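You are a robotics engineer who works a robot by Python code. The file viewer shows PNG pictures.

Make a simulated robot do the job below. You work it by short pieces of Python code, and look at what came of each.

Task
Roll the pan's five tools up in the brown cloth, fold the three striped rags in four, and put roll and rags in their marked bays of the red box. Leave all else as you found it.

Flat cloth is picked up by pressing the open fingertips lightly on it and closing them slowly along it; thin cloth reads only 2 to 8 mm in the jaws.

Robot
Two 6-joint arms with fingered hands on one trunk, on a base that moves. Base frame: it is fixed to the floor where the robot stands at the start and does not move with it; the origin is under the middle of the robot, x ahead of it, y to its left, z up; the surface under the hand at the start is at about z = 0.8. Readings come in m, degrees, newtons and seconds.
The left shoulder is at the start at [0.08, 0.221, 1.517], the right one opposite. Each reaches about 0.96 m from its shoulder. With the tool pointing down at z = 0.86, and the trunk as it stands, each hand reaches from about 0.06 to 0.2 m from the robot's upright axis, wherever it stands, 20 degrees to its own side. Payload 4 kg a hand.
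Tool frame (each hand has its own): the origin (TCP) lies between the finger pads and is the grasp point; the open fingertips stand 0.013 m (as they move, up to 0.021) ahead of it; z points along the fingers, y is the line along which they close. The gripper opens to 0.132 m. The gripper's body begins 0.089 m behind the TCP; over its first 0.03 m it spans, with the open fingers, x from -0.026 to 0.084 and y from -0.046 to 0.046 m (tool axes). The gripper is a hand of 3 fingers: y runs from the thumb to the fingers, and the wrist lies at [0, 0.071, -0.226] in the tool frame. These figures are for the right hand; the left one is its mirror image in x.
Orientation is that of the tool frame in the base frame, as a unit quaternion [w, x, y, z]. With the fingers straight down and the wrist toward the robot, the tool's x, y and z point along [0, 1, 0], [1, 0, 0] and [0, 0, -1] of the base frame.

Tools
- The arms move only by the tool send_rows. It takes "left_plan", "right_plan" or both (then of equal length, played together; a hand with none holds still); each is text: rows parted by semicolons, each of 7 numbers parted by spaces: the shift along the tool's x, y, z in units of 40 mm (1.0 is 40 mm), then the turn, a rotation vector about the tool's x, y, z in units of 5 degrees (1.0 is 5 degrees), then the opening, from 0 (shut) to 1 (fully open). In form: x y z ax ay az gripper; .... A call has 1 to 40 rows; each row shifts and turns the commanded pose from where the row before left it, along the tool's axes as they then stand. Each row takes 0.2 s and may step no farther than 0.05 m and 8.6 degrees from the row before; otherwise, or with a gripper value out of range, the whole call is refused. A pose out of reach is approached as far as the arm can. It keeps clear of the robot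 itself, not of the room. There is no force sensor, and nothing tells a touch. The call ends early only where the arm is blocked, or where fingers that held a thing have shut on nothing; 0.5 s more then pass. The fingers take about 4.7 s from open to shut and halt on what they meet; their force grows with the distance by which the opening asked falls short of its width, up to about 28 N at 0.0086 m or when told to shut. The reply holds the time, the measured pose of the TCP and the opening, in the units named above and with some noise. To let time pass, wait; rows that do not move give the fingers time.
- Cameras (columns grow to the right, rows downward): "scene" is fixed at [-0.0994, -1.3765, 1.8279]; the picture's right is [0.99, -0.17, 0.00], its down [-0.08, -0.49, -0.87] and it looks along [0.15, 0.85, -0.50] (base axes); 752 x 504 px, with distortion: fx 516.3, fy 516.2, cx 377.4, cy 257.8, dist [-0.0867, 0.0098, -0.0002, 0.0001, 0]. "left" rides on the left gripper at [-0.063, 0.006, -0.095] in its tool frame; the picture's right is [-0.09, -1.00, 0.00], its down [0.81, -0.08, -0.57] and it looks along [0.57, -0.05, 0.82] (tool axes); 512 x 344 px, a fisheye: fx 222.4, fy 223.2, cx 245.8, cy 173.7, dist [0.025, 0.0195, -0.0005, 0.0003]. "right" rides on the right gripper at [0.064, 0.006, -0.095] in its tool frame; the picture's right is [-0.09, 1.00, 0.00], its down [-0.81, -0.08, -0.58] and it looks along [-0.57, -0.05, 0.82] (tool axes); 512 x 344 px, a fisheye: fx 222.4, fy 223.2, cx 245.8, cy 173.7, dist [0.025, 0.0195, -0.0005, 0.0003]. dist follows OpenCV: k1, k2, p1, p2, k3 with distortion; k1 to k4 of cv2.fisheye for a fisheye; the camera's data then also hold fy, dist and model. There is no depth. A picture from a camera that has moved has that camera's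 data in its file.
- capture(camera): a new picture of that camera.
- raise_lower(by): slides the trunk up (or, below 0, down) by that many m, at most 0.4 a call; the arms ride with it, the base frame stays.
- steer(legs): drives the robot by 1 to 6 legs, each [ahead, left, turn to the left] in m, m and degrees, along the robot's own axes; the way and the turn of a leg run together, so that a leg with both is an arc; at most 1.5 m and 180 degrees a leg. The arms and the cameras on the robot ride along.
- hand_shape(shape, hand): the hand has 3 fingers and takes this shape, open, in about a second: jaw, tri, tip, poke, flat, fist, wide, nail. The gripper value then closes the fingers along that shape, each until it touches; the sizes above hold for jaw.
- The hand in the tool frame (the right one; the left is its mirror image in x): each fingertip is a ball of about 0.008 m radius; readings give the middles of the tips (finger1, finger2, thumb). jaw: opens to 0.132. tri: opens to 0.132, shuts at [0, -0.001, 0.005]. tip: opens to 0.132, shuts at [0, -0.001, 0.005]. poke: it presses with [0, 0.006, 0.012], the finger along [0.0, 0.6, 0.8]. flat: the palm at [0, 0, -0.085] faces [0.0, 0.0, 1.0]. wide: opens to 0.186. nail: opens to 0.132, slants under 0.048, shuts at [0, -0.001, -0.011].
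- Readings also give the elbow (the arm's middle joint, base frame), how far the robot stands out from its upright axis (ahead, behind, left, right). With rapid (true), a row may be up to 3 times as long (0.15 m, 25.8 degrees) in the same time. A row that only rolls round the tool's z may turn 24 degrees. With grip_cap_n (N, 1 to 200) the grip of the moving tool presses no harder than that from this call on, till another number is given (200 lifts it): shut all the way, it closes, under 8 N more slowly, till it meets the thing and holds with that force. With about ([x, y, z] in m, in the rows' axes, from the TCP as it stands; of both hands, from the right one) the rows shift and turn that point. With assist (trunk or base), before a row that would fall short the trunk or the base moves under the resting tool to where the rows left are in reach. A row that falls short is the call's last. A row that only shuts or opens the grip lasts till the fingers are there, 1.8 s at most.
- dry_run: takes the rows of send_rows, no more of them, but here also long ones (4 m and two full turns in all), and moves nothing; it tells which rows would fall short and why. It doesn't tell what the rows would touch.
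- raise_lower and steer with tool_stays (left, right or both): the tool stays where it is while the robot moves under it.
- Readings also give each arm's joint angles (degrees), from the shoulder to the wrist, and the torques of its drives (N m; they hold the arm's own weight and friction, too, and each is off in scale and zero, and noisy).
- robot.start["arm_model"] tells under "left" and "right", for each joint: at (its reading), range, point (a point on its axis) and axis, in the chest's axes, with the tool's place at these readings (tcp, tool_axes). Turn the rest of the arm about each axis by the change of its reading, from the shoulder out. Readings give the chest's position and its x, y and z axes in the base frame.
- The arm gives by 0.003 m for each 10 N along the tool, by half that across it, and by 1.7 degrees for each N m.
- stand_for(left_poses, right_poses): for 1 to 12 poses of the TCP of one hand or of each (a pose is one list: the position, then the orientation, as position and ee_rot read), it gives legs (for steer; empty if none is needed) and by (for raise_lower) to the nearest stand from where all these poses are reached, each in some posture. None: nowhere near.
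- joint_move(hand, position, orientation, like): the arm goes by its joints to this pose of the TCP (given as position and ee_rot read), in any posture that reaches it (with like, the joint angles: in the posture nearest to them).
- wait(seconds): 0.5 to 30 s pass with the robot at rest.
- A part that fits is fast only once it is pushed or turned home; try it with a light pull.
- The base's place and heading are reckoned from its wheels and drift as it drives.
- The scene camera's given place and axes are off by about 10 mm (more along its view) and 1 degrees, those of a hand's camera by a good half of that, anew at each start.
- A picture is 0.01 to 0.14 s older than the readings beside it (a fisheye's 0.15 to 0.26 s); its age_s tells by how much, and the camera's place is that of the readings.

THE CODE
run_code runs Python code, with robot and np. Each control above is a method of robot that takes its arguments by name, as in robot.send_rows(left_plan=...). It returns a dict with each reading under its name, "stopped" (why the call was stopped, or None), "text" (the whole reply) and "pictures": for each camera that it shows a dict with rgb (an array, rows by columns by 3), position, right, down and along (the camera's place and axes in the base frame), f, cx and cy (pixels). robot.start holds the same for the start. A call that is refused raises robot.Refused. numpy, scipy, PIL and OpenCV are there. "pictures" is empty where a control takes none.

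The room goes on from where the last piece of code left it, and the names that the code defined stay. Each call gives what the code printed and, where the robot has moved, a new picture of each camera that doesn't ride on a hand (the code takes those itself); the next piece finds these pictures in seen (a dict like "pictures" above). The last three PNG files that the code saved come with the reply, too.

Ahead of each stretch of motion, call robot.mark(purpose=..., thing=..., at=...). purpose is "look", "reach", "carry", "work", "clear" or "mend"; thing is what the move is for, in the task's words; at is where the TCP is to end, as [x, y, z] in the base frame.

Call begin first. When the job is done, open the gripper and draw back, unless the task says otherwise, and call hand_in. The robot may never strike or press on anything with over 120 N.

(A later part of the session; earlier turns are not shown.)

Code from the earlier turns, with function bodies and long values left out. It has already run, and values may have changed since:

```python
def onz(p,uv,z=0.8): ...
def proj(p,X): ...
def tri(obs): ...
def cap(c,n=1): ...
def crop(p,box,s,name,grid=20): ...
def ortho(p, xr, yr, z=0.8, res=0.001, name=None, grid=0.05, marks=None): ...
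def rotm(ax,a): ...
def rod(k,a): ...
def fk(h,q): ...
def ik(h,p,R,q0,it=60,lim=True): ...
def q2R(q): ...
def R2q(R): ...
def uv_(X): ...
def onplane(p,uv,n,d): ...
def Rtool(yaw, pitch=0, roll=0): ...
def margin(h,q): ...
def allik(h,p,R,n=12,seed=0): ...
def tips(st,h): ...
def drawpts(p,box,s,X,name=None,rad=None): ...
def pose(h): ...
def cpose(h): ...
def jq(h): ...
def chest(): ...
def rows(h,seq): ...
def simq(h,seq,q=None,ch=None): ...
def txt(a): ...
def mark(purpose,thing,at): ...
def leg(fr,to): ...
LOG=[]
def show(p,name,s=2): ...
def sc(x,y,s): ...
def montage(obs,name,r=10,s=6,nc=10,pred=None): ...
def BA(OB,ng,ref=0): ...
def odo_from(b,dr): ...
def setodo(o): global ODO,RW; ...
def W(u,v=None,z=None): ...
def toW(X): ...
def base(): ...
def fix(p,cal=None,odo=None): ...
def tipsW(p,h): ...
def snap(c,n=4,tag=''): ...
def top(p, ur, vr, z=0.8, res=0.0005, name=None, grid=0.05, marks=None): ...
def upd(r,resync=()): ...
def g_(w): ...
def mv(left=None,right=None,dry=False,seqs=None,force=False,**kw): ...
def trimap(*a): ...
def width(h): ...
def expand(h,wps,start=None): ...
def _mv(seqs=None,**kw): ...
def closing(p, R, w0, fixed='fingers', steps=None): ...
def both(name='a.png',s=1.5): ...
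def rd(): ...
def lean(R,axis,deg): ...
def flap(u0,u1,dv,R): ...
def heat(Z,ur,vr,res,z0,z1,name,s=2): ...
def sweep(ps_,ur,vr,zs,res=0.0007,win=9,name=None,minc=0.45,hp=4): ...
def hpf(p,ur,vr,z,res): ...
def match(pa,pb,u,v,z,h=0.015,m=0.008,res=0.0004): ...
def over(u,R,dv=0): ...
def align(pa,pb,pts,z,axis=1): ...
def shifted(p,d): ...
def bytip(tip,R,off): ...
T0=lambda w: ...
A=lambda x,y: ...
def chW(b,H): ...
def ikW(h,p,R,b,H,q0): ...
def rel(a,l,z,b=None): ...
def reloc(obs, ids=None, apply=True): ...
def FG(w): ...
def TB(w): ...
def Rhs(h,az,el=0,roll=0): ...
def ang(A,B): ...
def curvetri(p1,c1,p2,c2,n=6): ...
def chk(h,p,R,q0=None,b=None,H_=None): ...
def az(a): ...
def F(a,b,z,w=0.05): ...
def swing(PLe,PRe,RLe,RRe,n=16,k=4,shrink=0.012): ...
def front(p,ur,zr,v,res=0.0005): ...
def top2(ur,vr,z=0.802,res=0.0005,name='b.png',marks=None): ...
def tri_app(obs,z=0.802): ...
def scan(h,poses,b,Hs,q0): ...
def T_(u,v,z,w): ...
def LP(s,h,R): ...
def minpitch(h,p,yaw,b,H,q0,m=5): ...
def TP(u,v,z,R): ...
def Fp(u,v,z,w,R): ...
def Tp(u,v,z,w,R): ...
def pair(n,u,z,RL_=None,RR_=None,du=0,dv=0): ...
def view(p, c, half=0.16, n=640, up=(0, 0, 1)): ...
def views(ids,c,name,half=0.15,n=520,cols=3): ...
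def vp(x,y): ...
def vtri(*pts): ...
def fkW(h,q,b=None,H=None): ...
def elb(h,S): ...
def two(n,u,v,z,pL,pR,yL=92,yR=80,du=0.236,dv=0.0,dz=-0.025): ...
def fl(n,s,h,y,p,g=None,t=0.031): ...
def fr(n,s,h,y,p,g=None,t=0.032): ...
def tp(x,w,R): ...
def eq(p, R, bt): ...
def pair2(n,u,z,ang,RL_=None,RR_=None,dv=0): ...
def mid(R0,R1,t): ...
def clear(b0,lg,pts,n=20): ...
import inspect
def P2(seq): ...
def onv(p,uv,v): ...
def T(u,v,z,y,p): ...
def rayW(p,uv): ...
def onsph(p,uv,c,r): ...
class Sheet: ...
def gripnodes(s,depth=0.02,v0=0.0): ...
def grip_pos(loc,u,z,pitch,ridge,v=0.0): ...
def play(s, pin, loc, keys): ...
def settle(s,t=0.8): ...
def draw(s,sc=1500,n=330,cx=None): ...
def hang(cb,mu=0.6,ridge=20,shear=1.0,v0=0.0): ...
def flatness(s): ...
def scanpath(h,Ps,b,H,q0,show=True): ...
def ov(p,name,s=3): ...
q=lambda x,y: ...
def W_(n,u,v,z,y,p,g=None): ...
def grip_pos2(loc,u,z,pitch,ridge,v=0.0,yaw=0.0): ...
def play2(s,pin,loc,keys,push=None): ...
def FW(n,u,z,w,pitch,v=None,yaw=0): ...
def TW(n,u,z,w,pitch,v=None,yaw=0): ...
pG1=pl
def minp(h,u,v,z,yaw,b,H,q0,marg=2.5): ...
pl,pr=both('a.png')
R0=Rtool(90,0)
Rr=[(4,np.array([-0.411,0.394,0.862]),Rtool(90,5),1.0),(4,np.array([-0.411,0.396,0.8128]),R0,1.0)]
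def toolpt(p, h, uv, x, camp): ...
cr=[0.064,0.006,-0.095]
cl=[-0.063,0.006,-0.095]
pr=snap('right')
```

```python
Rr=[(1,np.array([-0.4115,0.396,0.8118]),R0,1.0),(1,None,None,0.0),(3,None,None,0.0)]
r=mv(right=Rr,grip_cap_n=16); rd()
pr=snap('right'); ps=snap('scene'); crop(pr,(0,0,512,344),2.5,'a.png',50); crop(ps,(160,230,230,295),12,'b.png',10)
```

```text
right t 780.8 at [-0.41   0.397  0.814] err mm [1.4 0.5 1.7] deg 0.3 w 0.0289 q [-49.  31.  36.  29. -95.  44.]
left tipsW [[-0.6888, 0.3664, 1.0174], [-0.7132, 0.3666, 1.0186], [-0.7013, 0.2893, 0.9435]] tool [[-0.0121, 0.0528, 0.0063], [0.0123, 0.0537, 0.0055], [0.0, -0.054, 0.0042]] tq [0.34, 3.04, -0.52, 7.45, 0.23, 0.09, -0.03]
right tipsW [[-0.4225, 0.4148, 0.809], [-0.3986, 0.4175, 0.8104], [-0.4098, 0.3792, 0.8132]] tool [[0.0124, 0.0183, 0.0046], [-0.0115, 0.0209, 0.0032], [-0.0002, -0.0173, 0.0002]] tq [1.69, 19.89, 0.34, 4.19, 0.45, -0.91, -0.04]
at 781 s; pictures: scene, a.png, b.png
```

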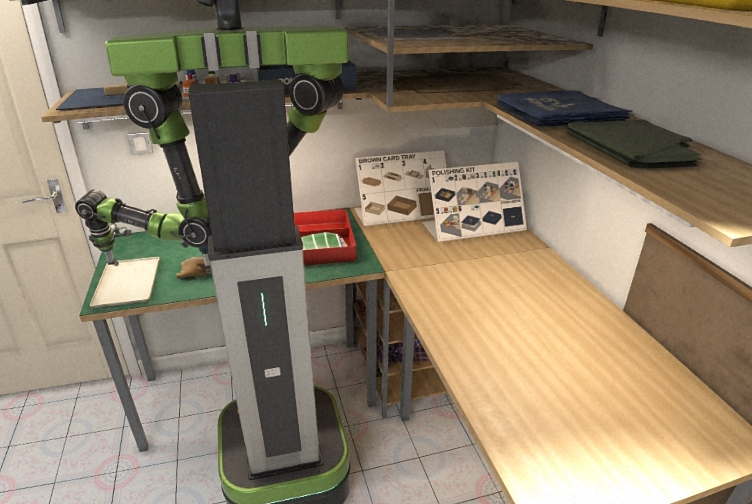

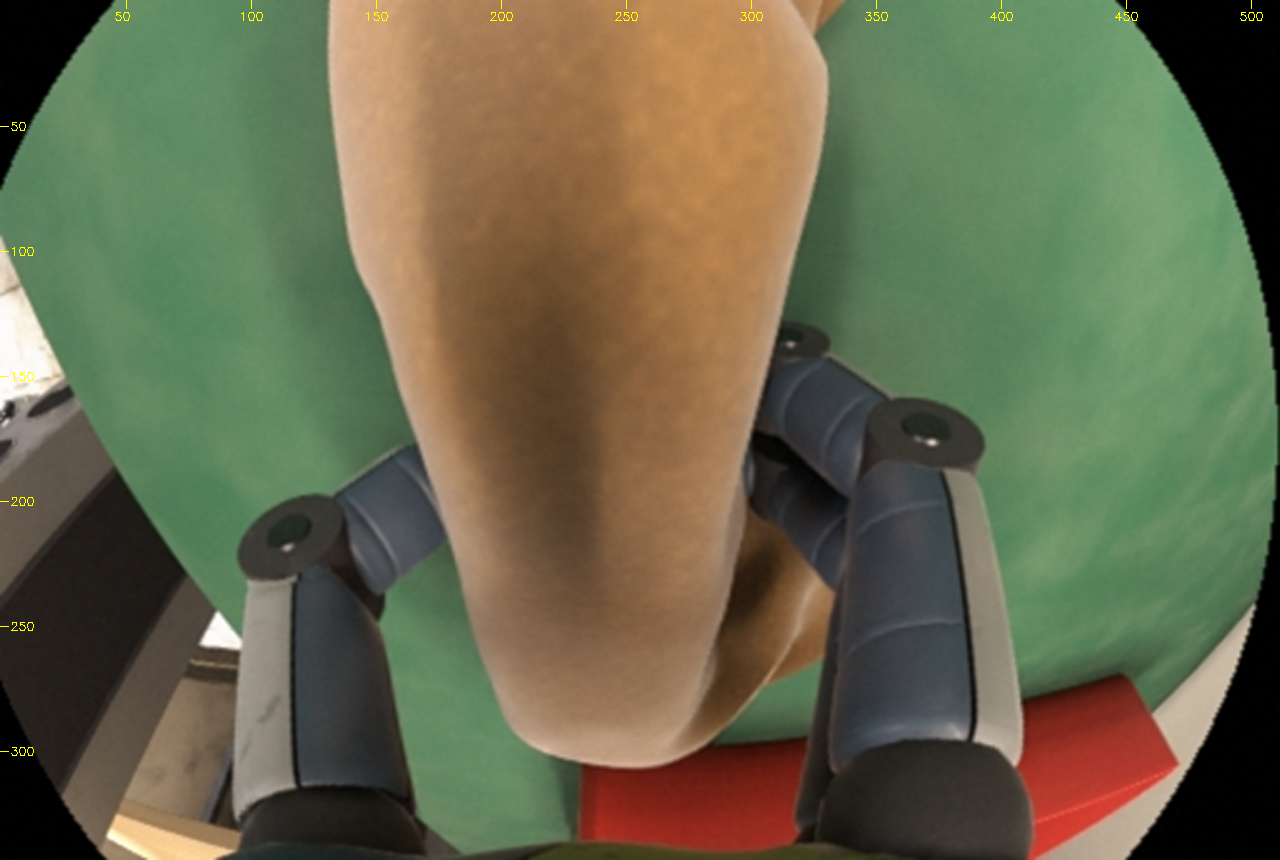

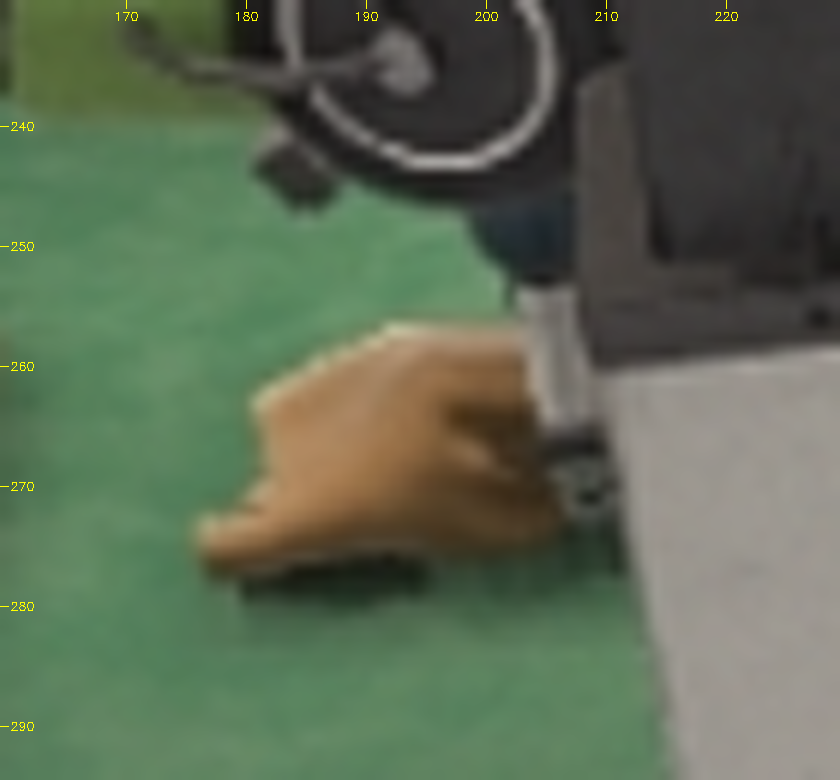

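```python
mark('carry','tool roll',(-0.41,0.40,0.935))
Rr=[(6,np.array([-0.4115,0.396,0.835]),R0,0.0)]
r=mv(right=Rr,grip_cap_n=18); rd()
pr=snap('right'); ps=snap('scene'); crop(pr,(0,0,512,344),2.5,'a.png',50); crop(ps,(160,230,230,295),12,'b.png',10)
```

```text
right t 782.9 at [-0.41   0.395  0.836] err mm [ 1.9 -0.6  0.5] deg 0.2 w 0.0238 q [ -49.   28.   46.   30. -101.   48.]
left tipsW [[-0.6889, 0.3664, 1.0173], [-0.7133, 0.3666, 1.0185], [-0.7014, 0.2893, 0.9434]] tool [[-0.0121, 0.0528, 0.0063], [0.0123, 0.0537, 0.0055], [0.0, -0.054, 0.0042]] tq [0.12, 3.13, -0.67, 7.43, 0.18, 0.11, 0.02]
right tipsW [[-0.4214, 0.4113, 0.8311], [-0.3976, 0.4123, 0.8312], [-0.4096, 0.377, 0.8338]] tool [[0.0117, 0.0159, 0.0044], [-0.0121, 0.0168, 0.0043], [0.0, -0.0184, 0.0017]] tq [3.34, 26.4, 0.02, 6.08, 0.24, -0.83, 0.01]
at 783 s; pictures: scene, a.png, b.png
```

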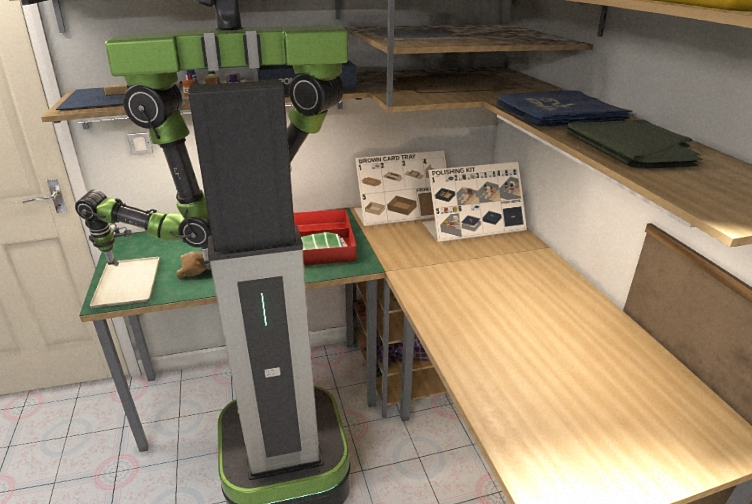

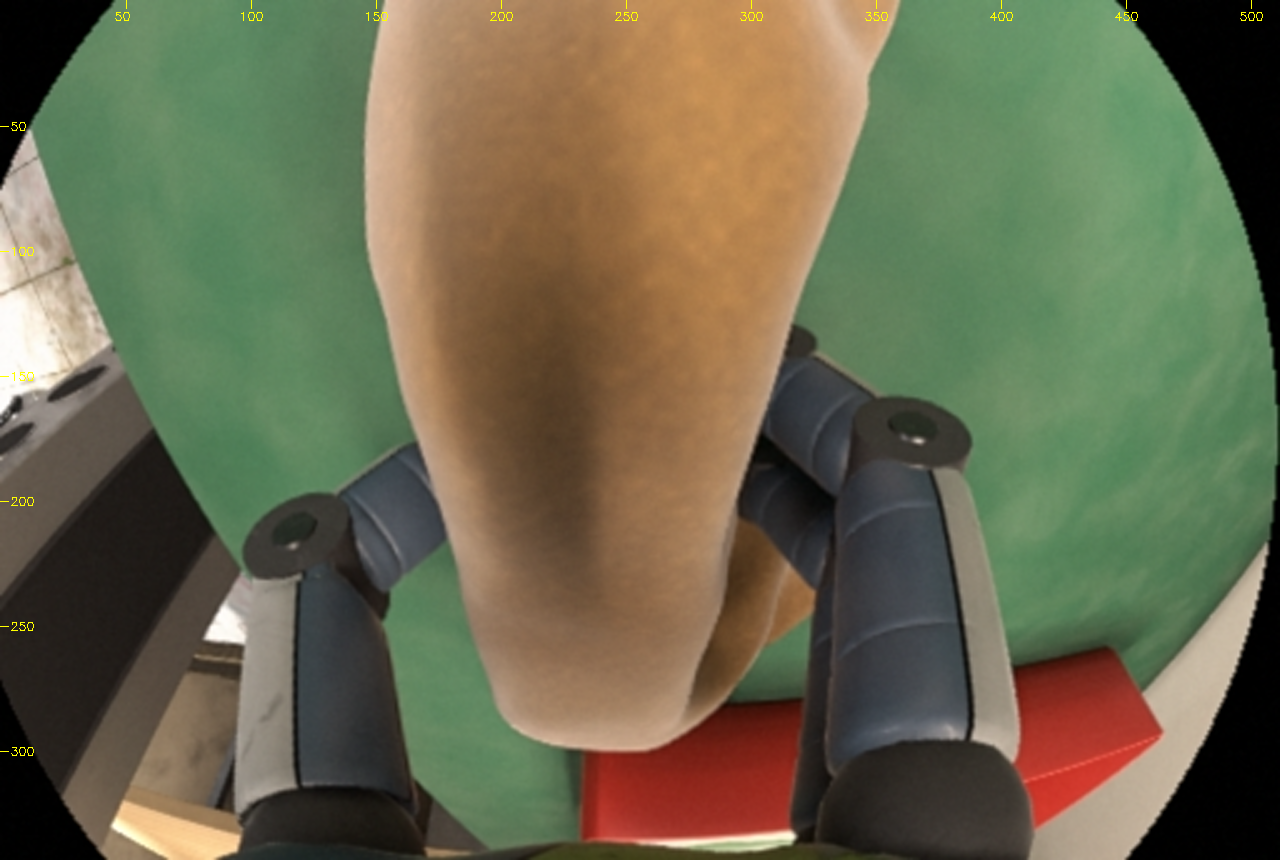

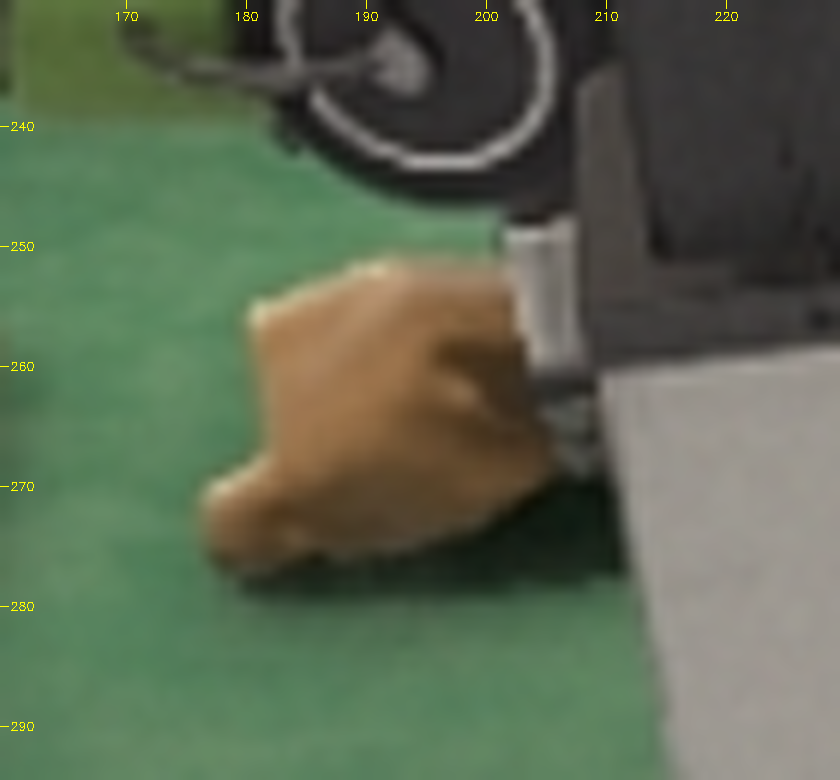

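```python
Rr=[(5,np.array([-0.4115,0.398,0.868]),R0,0.0)]
r=mv(right=Rr); rd()
pr=snap('right'); ps=snap('scene'); crop(pr,(0,0,512,344),2.5,'a.png',50); crop(ps,(160,230,230,295),12,'b.png',10)
```

```text
right t 784.6 at [-0.409  0.398  0.868] err mm [ 2.1 -0.1  0.3] deg 0.3 w 0.0238 q [ -49.   26.   56.   30. -107.   51.]
left tipsW [[-0.689, 0.3664, 1.0172], [-0.7134, 0.3666, 1.0184], [-0.7015, 0.2893, 0.9433]] tool [[-0.0121, 0.0528, 0.0063], [0.0123, 0.0537, 0.0055], [0.0, -0.054, 0.0042]] tq [0.27, 3.24, -0.61, 7.12, 0.18, 0.05, -0.02]
right tipsW [[-0.4212, 0.4138, 0.8639], [-0.3974, 0.4147, 0.864], [-0.4094, 0.3795, 0.8666]] tool [[0.0117, 0.0159, 0.0044], [-0.0121, 0.0168, 0.0043], [0.0, -0.0184, 0.0017]] tq [1.99, 25.57, 0.25, 6.59, 0.26, -0.88, 0.05]
at 785 s; pictures: scene, a.png, b.png
```

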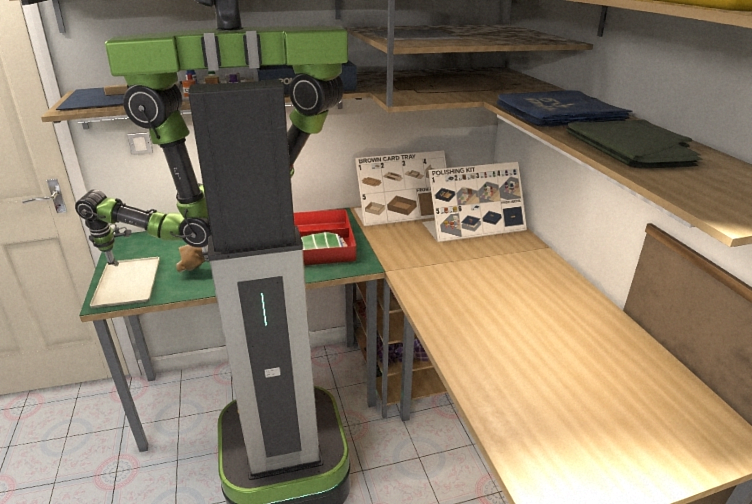

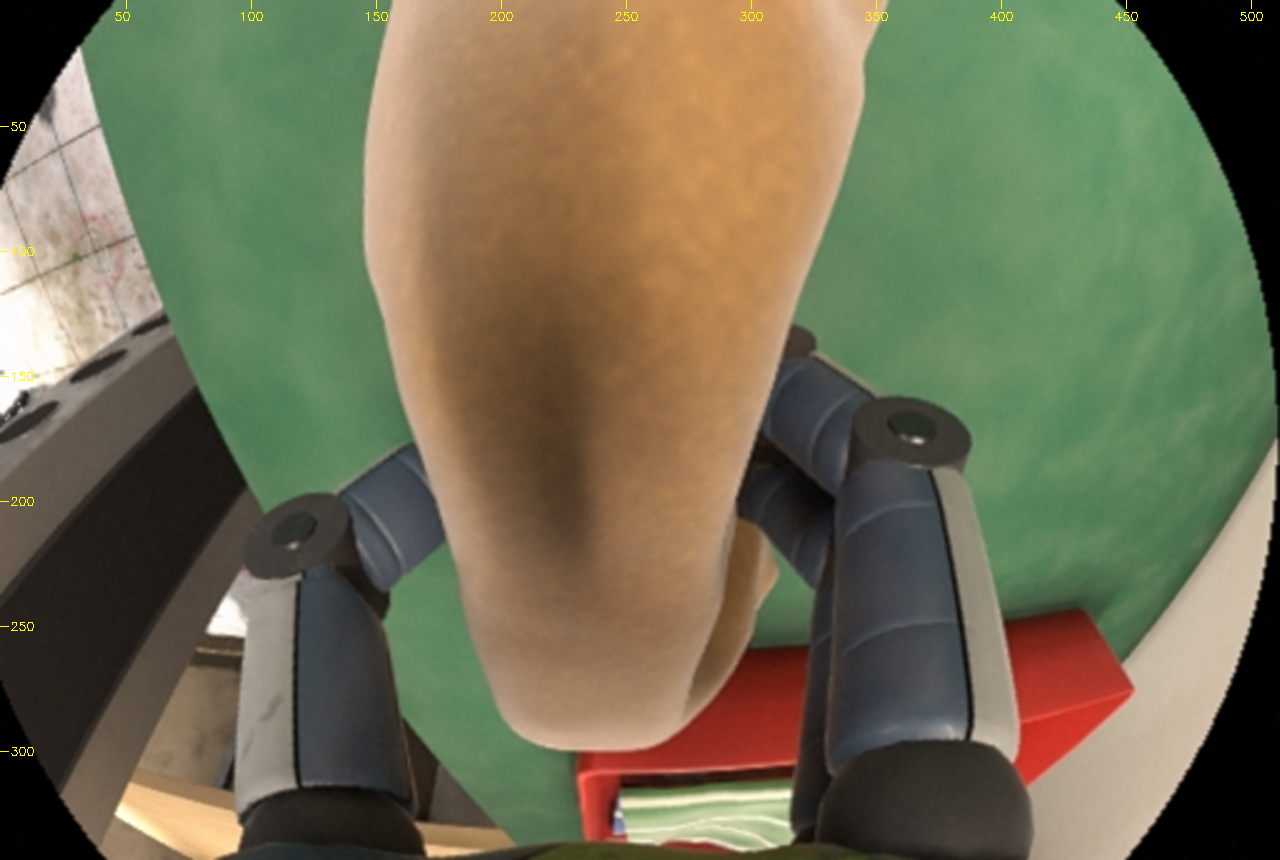

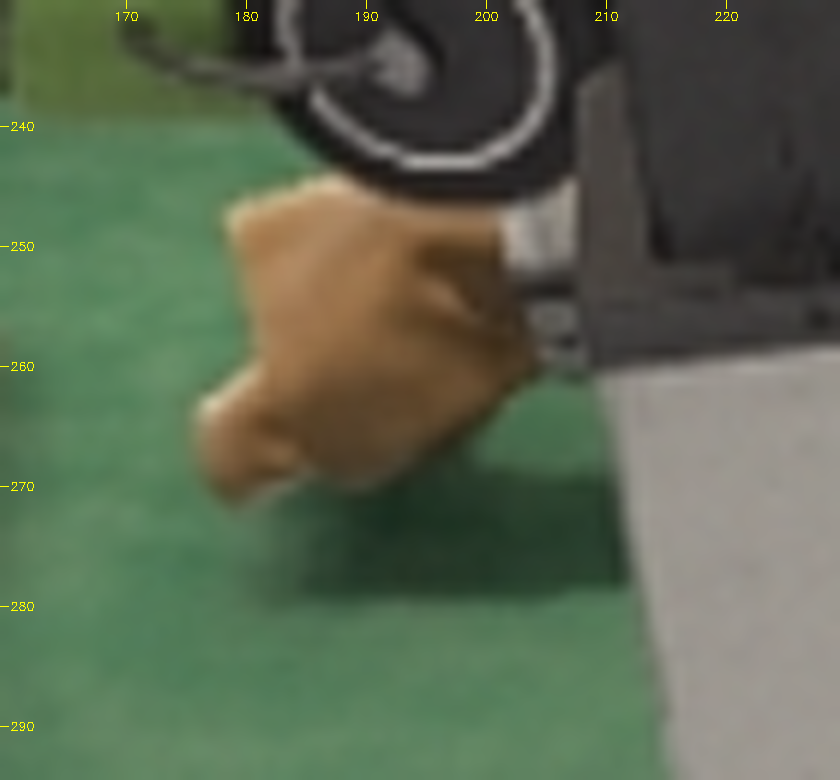

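```python
r=robot.raise_lower(by=0.074); upd(r,('left','right')); print(r['stopped'],chest()[0],pose('right')[0],cpose('right')[0],width('right'))
def RW(n,u,v,z,y,p,g=None): return (n,np.array([u,v,z]),Rtool(y,p),g)
Rr=[RW(6,-0.385,0.49,0.943,89,2,0.0),RW(6,-0.30,0.575,0.943,87,4),RW(5,-0.19,0.62,0.943,86,6),RW(7,-0.02,0.625,0.943,85,6)]
mv(right=Rr,dry=True)
pr=snap('right'); crop(pr,(0,0,512,344),2.5,'a.png',50)
```

```text
None [-0.217  0.022  1.582] [-0.41   0.397  0.942] [-0.41   0.397  0.942] 0.0238
Traceback (most recent call last):
  File "code405", line 4, in <module>
    mv(right=Rr,dry=True)
    ~~^^^^^^^^^^^^^^^^^^^
  File "code17", line 4, in mv
    S=seqs or {h:expand(h,w) for h,w in (('left',left),('right',right)) if w}
                 ~~~~~~^^^^^
  File "code22", line 4, in expand
    p0,R0=cpose(h) if start is None else start[:2]; g0=GR[h] if start is None else start[2]
          ~~~~~^^^
  File "code7", line 18, in cpose
    def cpose(h): return toW(CMD[h][0]),RW.T@CMD[h][1]
                                        ^^^^
AttributeError: 'function' object has no attribute 'T'
at 786 s; pictures: scene
```

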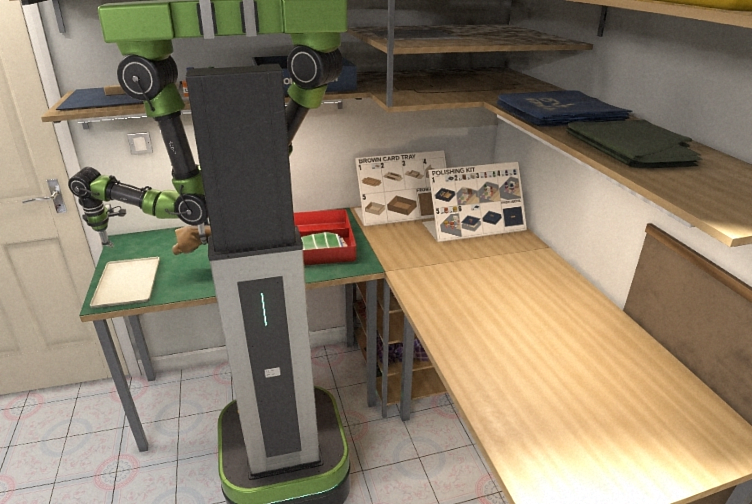

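```python
import dis
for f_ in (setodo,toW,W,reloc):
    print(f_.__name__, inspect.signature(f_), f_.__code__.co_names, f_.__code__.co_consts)
print(ODO)
dis.dis(setodo)
```

```text
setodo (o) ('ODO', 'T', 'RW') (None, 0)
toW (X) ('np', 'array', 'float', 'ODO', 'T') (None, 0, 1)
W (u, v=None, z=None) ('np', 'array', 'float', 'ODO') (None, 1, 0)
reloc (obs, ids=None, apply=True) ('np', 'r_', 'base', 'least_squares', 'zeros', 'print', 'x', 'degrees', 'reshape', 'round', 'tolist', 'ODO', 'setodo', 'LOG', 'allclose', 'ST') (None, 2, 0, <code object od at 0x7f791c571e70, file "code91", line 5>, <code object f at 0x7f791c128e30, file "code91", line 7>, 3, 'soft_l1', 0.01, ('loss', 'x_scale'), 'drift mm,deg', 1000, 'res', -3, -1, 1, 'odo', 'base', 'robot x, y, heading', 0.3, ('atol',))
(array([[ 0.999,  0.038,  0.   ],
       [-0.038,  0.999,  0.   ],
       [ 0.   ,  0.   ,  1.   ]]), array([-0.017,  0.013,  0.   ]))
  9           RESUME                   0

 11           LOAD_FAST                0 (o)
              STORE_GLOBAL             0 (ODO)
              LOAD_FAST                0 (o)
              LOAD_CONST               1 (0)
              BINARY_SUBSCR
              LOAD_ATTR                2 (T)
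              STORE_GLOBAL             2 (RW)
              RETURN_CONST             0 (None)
at 786 s; pictures: none, as the robot has not moved
```

```python
setodo(ODO)
print(pose('right'),cpose('right'))
def WP_(n,u,v,z,y,p,g=None): return (n,np.array([u,v,z]),Rtool(y,p),g)
Rr=[WP_(6,-0.385,0.49,0.943,89,2,0.0),WP_(6,-0.30,0.575,0.943,87,4),WP_(5,-0.19,0.62,0.943,86,6),WP_(7,-0.02,0.625,0.943,85,6)]
mv(right=Rr,dry=True)
pr=snap('right'); crop(pr,(0,0,512,344),2.5,'a.png',50)
```

```text
(array([-0.41 ,  0.397,  0.942]), array([[-1.   , -0.002, -0.002],
       [-0.002,  1.   ,  0.   ],
       [ 0.002,  0.   , -1.   ]])) (array([-0.41 ,  0.397,  0.942]), array([[-1.   , -0.002, -0.002],
       [-0.002,  1.   ,  0.   ],
       [ 0.002,  0.   , -1.   ]]))
right n 24 step 0.029 rot 0.5 ikerr 0.0000@9 margin [ 59.  82.  26. 134.   2. 122.] dq 4 qend [  -1.   31.   48.    3. -113.    6.]
at 787 s; pictures: scene, a.png
```

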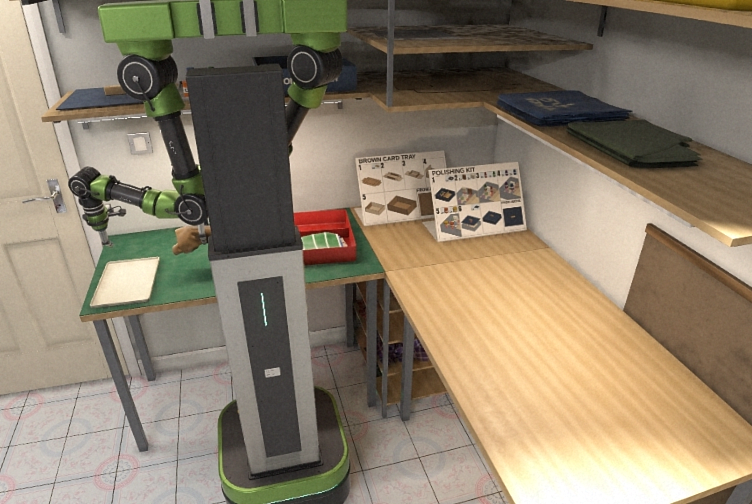

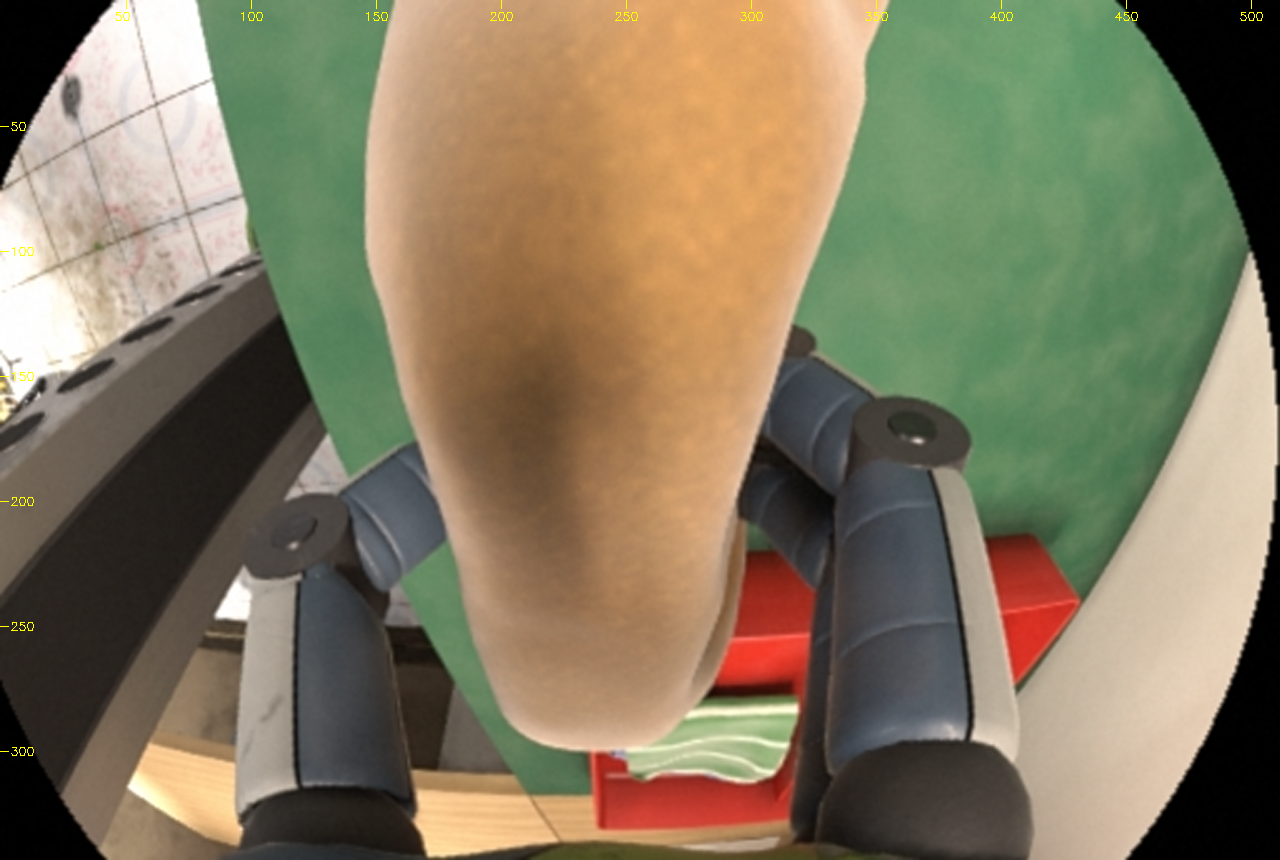

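```python
ps=snap('scene'); crop(ps,(160,210,230,295),10,'b.png',10)
print(onv(ps,(177,255),0.39))
b_=base()
for pt in (0,2,4,6,9,12):
    out=[]
    for (u,v,z,H) in [(-0.3,0.575,0.943,1.582),(-0.02,0.62,0.943,1.582),(-0.02,0.63,0.865,1.504),(-0.02,0.62,0.818,1.504)]:
        qq,e=ikW('right',np.array([u,v,z]),Rtool(85,pt),b_,H,jq('right')); out.append((np.round(margin('right',qq)[[2,4]]).tolist(),round(float(e),4)))
    print(pt,out)
print(onz(pr,(431,240),0.872),onz(pr,(215,318),0.799),onz(pr,(239,331),0.874))
```

```text
[-0.519  0.39   0.896]
0 [([10.0, 19.0], 0.0006), ([39.0, 0.0], 0.0006), ([34.0, 2.0], 0.0), ([4.0, 22.0], 0.0052)]
2 [([25.0, 14.0], 0.0), ([44.0, 0.0], 0.0015), ([39.0, 2.0], 0.0), ([19.0, 16.0], 0.0001)]
4 [([32.0, 13.0], 0.0), ([48.0, 0.0], 0.0003), ([44.0, 2.0], 0.0001), ([29.0, 13.0], 0.0)]
6 [([36.0, 12.0], 0.0), ([51.0, 0.0], 0.0), ([48.0, 2.0], 0.0), ([35.0, 12.0], 0.0)]
9 [([42.0, 12.0], 0.0), ([56.0, 1.0], 0.0), ([53.0, 3.0], 0.0), ([42.0, 12.0], 0.0001)]
12 [([47.0, 13.0], 0.0001), ([60.0, 3.0], 0.0), ([57.0, 4.0], 0.0), ([47.0, 13.0], 0.0)]
[[-0.195  0.689  0.872]] [[0.237 0.242 0.799]] [[0.124 0.333 0.874]]
at 787 s; pictures: b.png
```

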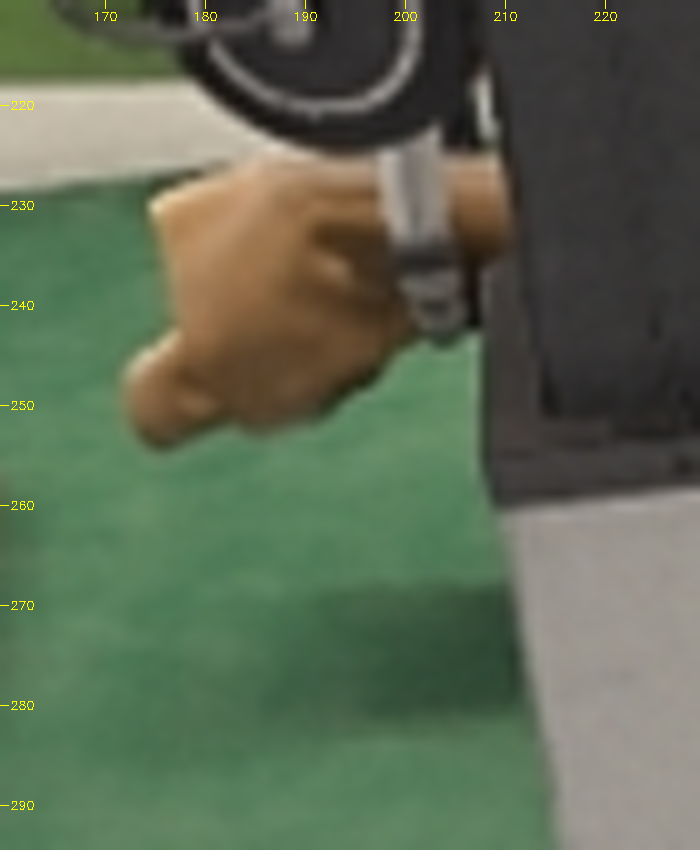

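```python
Rr=[WP_(6,-0.385,0.49,0.945,89,3,0.0),WP_(6,-0.30,0.575,0.947,87,7),WP_(5,-0.19,0.618,0.945,86,11),WP_(8,-0.02,0.622,0.938,85,13)]
mv(right=Rr,dry=True)
mark('carry','tool roll',(-0.02,0.62,0.82))
r=mv(right=Rr); rd()
pr=snap('right'); ps=snap('scene'); crop(pr,(0,0,512,344),3,'a.png',50); crop(ps,(280,170,380,275),9,'b.png',10)
```

```text
right n 25 step 0.025 rot 0.8 ikerr 0.0000@5 margin [ 59.  86.  34. 134.   5. 122.] dq 3 qend [  -1.   24.   59.    3. -110.    6.]
right t 792.7 at [-0.019  0.622  0.939] err mm [0.7 0.4 0.9] deg 0.3 w 0.0234 q [  -1.   23.   60.    3. -110.    6.]
left tipsW [[-0.688, 0.3665, 1.0919], [-0.7124, 0.3668, 1.0931], [-0.7005, 0.2895, 1.018]] tool [[-0.0121, 0.0528, 0.0063], [0.0123, 0.0537, 0.0055], [0.0, -0.054, 0.0042]] tq [0.15, 3.09, -0.46, 7.27, 0.2, 0.07, 0.01]
right tipsW [[-0.0296, 0.6399, 0.9381], [-0.0056, 0.6378, 0.9384], [-0.0209, 0.6049, 0.9332]] tool [[0.0117, 0.0159, 0.0044], [-0.0123, 0.016, 0.0041], [0.0, -0.0184, 0.0017]] tq [3.09, 23.96, 0.45, 6.49, -0.37, -0.64, -0.05]
at 793 s; pictures: scene, a.png, b.png
```

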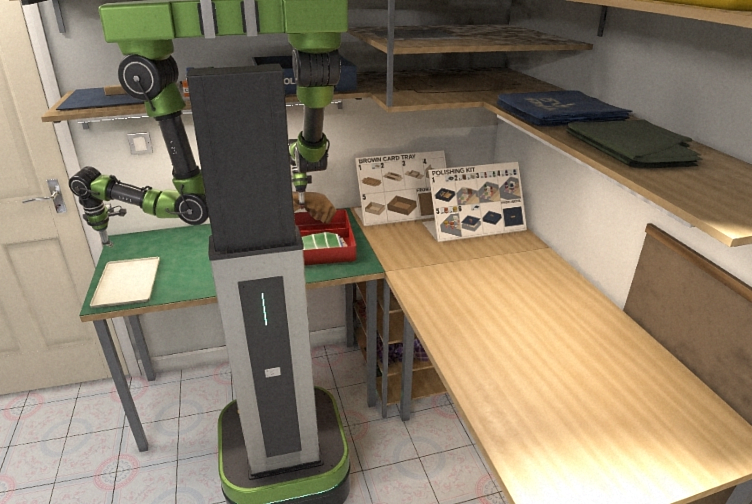

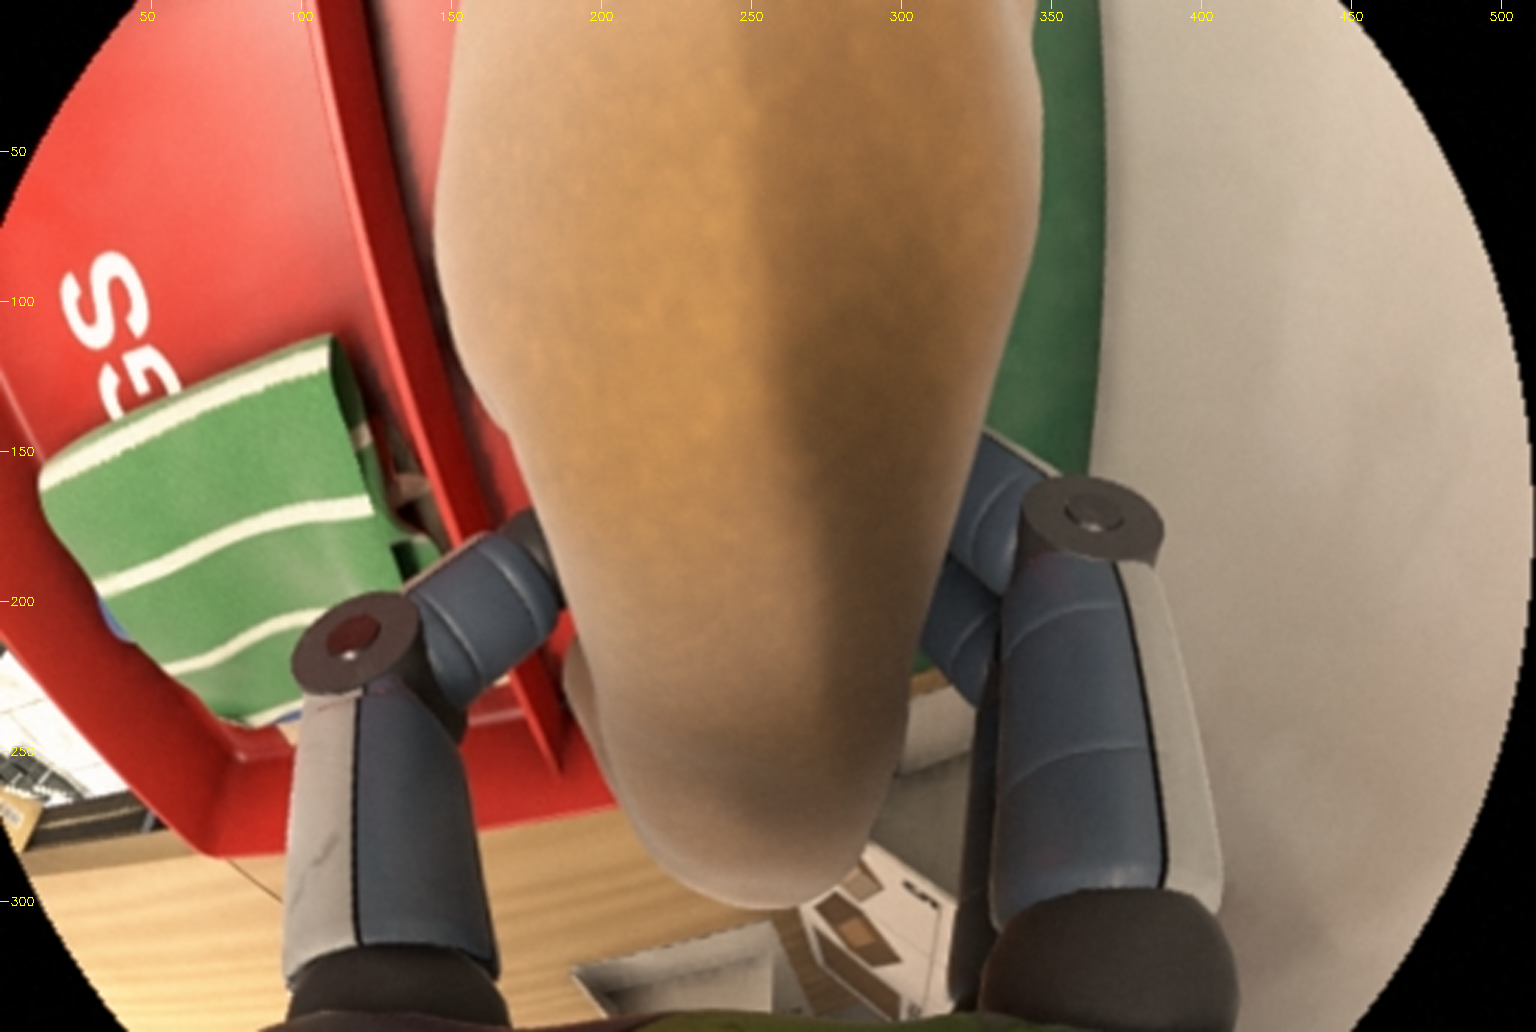

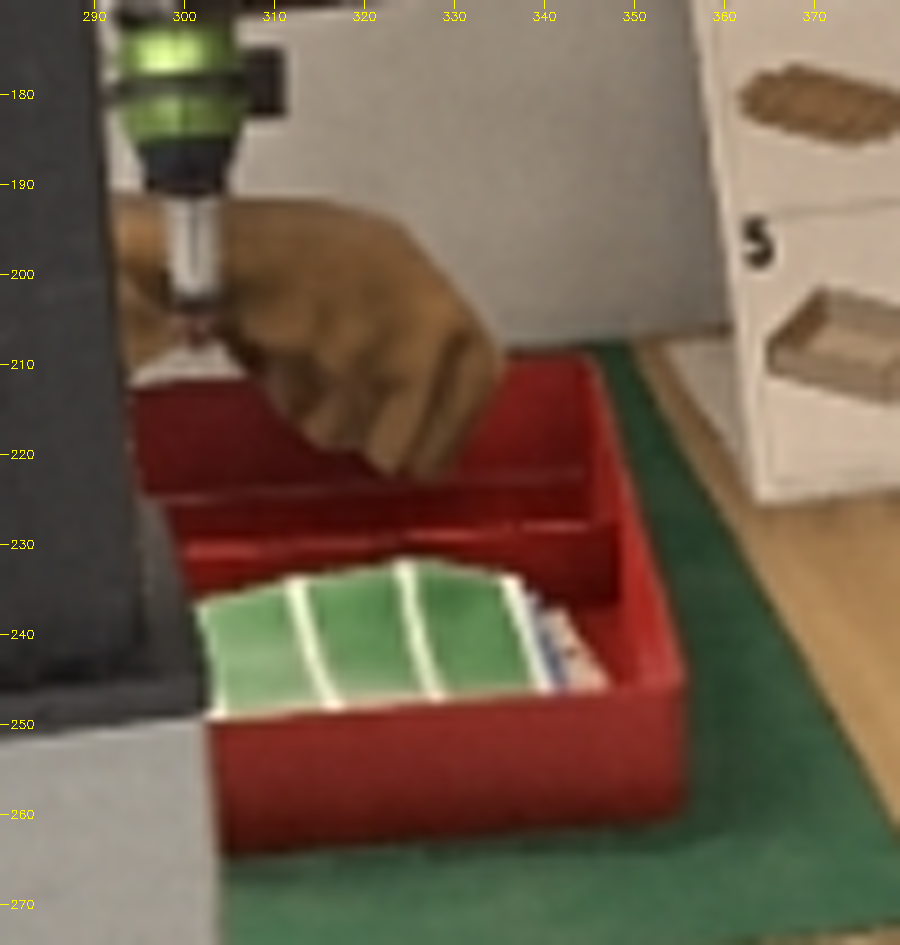

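```python
print('now divider top',[onz(pr,uv,0.861).round(3).ravel().tolist() for uv in [(106,0),(124,80),(147,165),(185,257)]])
print('now divider foot',[onz(pr,uv,0.803).round(3).ravel().tolist() for uv in [(124,0),(140,80),(164,170),(187,237)]])
print('old far foot',[onz(pG1,uv,0.803).round(3).ravel().tolist() for uv in [(135,117),(165,190),(215,283)]])
print('old far rim',[onz(pG1,uv,0.874).round(3).ravel().tolist() for uv in [(99,132),(150,235),(198,303)]])
print('old divider top',[onz(pG1,uv,0.861).round(3).ravel().tolist() for uv in [(179,96),(230,235),(267,316)]])
print('old divider foot',[onz(pG1,uv,0.803).round(3).ravel().tolist() for uv in [(206,88),(276,296)]])
```

```text
now divider top [[-0.135, 0.561, 0.861], [-0.073, 0.555, 0.861], [0.004, 0.545, 0.861], [0.143, 0.531, 0.861]]
now divider foot [[-0.146, 0.56, 0.803], [-0.064, 0.552, 0.803], [0.045, 0.54, 0.803], [0.169, 0.526, 0.803]]
old far foot [[0.16, 0.67, 0.803], [0.035, 0.685, 0.803], [-0.209, 0.707, 0.803]]
old far rim [[0.161, 0.653, 0.874], [0.0, 0.673, 0.874], [-0.178, 0.686, 0.874]]
old divider top [[0.152, 0.515, 0.861], [0.004, 0.53, 0.861], [-0.178, 0.543, 0.861]]
old divider foot [[0.152, 0.529, 0.803], [-0.21, 0.56, 0.803]]
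at 793 s; pictures: none, as the robot has not moved
```

```python
print(pose('right'), width('right'), chest(), base())
ps=snap('scene'); pr=snap('right')
crop(ps,(250,140,420,290),5,'a.png',False)
from PIL import Image
Image.fromarray(pr['rgb']).resize((1024,688)).save('b.png')
```

```text
(array([-0.019,  0.622,  0.939]), array([[-0.996,  0.086,  0.018],
       [ 0.088,  0.972,  0.22 ],
       [ 0.002,  0.221, -0.975]])) 0.0234 (array([-0.215,  0.023,  1.582]), array([[-0.035, -0.999, -0.   ],
       [ 0.999, -0.035,  0.002],
       [-0.002, -0.   ,  1.   ]])) (-0.22849342044774346, 0.046621121542740535, 89.73069602144845)
at 796 s; pictures: a.png, b.png
```

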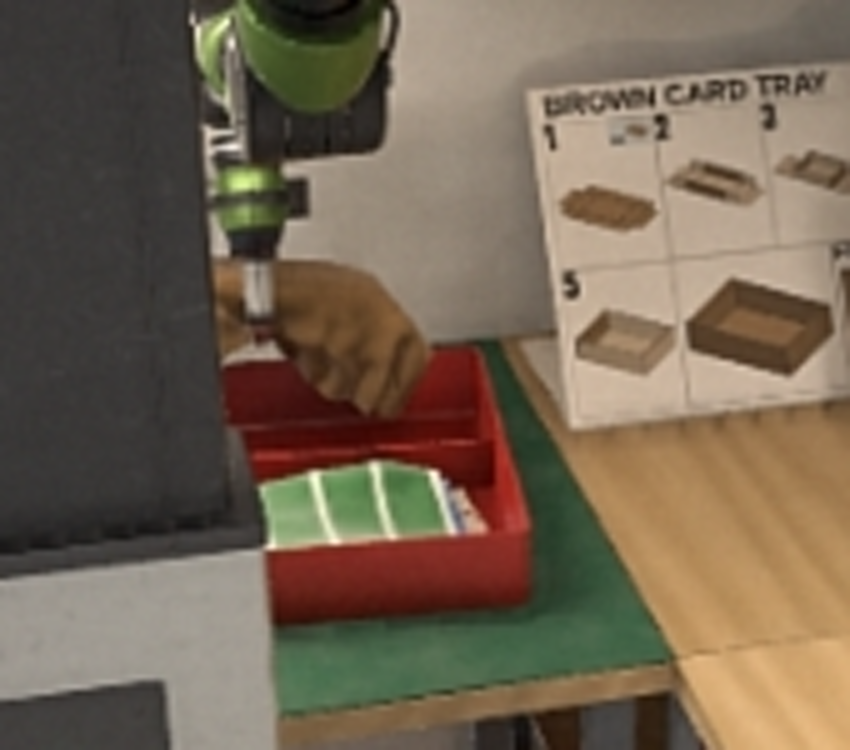

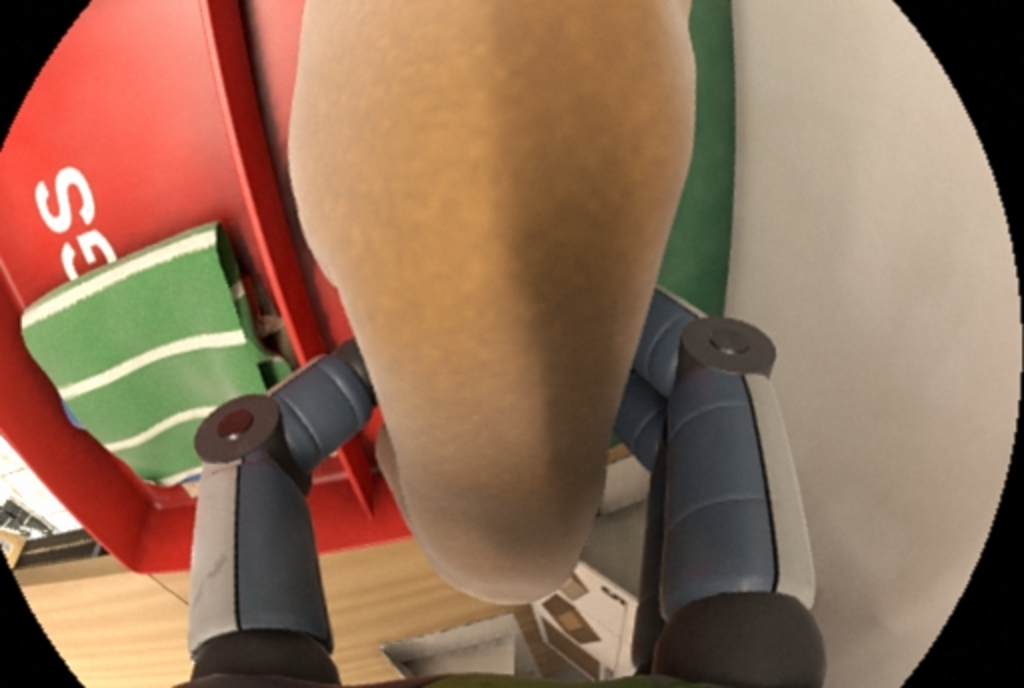

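```python
pl=snap('left')
Image.fromarray(pl['rgb']).resize((1024,688),Image.LANCZOS).save('a.png')
print(pose('left')[0], jq('right'), jq('left'))
top(pr,(-0.25,0.25),(0.35,0.78),z=0.861,res=0.0006,name='b.png')
```

```text
[-0.7    0.325  1.059] [  -1.    23.3   60.2    3.  -110.4    6.3] [  70.1  -17.   122.9    4.9 -104.2  -69. ]
at 796 s; pictures: a.png, b.png
```

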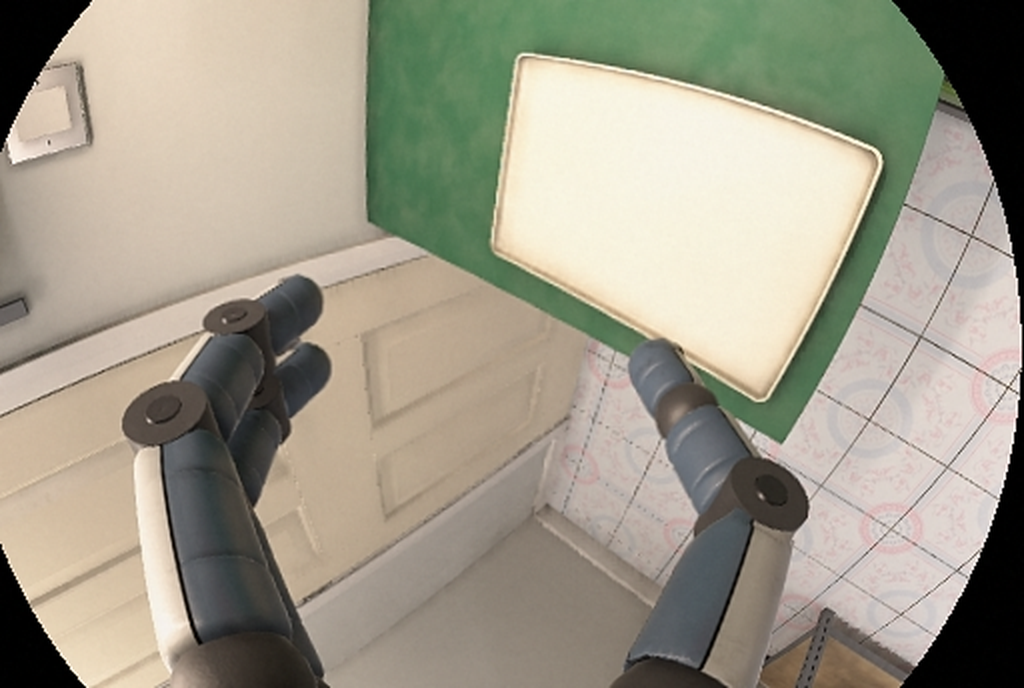

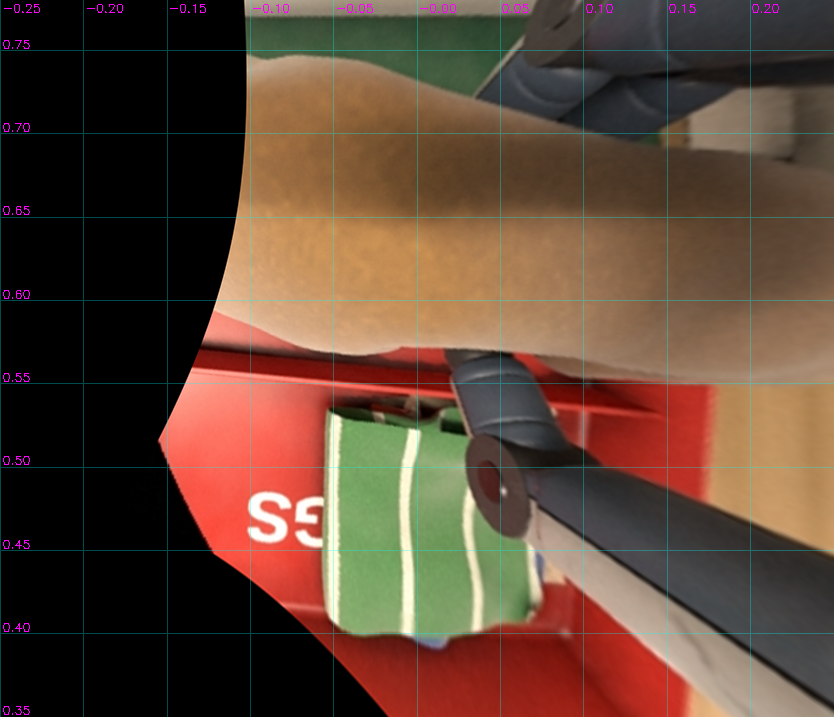

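```python
mark('carry','roll',(-0.022,0.618,0.82))
r=robot.raise_lower(by=-0.078); upd(r,('left','right'))
print(r['stopped'],pose('right'),width('right'),chest()[0])
ps=snap('scene'); pr=snap('right')
crop(ps,(250,140,420,290),5,'a.png',False)
Image.fromarray(pr['rgb']).resize((1024,688)).save('b.png')
S=mv(right=[WP_(3,-0.022,0.626,0.845,84.5,9,0),WP_(4,-0.023,0.618,0.820,84,4,0)],dry=True)
```

```text
None (array([-0.019,  0.622,  0.861]), array([[-0.996,  0.086,  0.02 ],
       [ 0.088,  0.97 ,  0.228],
       [-0.   ,  0.229, -0.974]])) 0.0234 [-0.215  0.023  1.504]
right n 7 step 0.008 rot 1.4 ikerr 0.0001@6 margin [106.  86.  25. 160.   5. 165.] dq 6 qend [  -1.   38.   27.    4. -100.    6.]
at 798 s; pictures: scene, a.png, b.png
```

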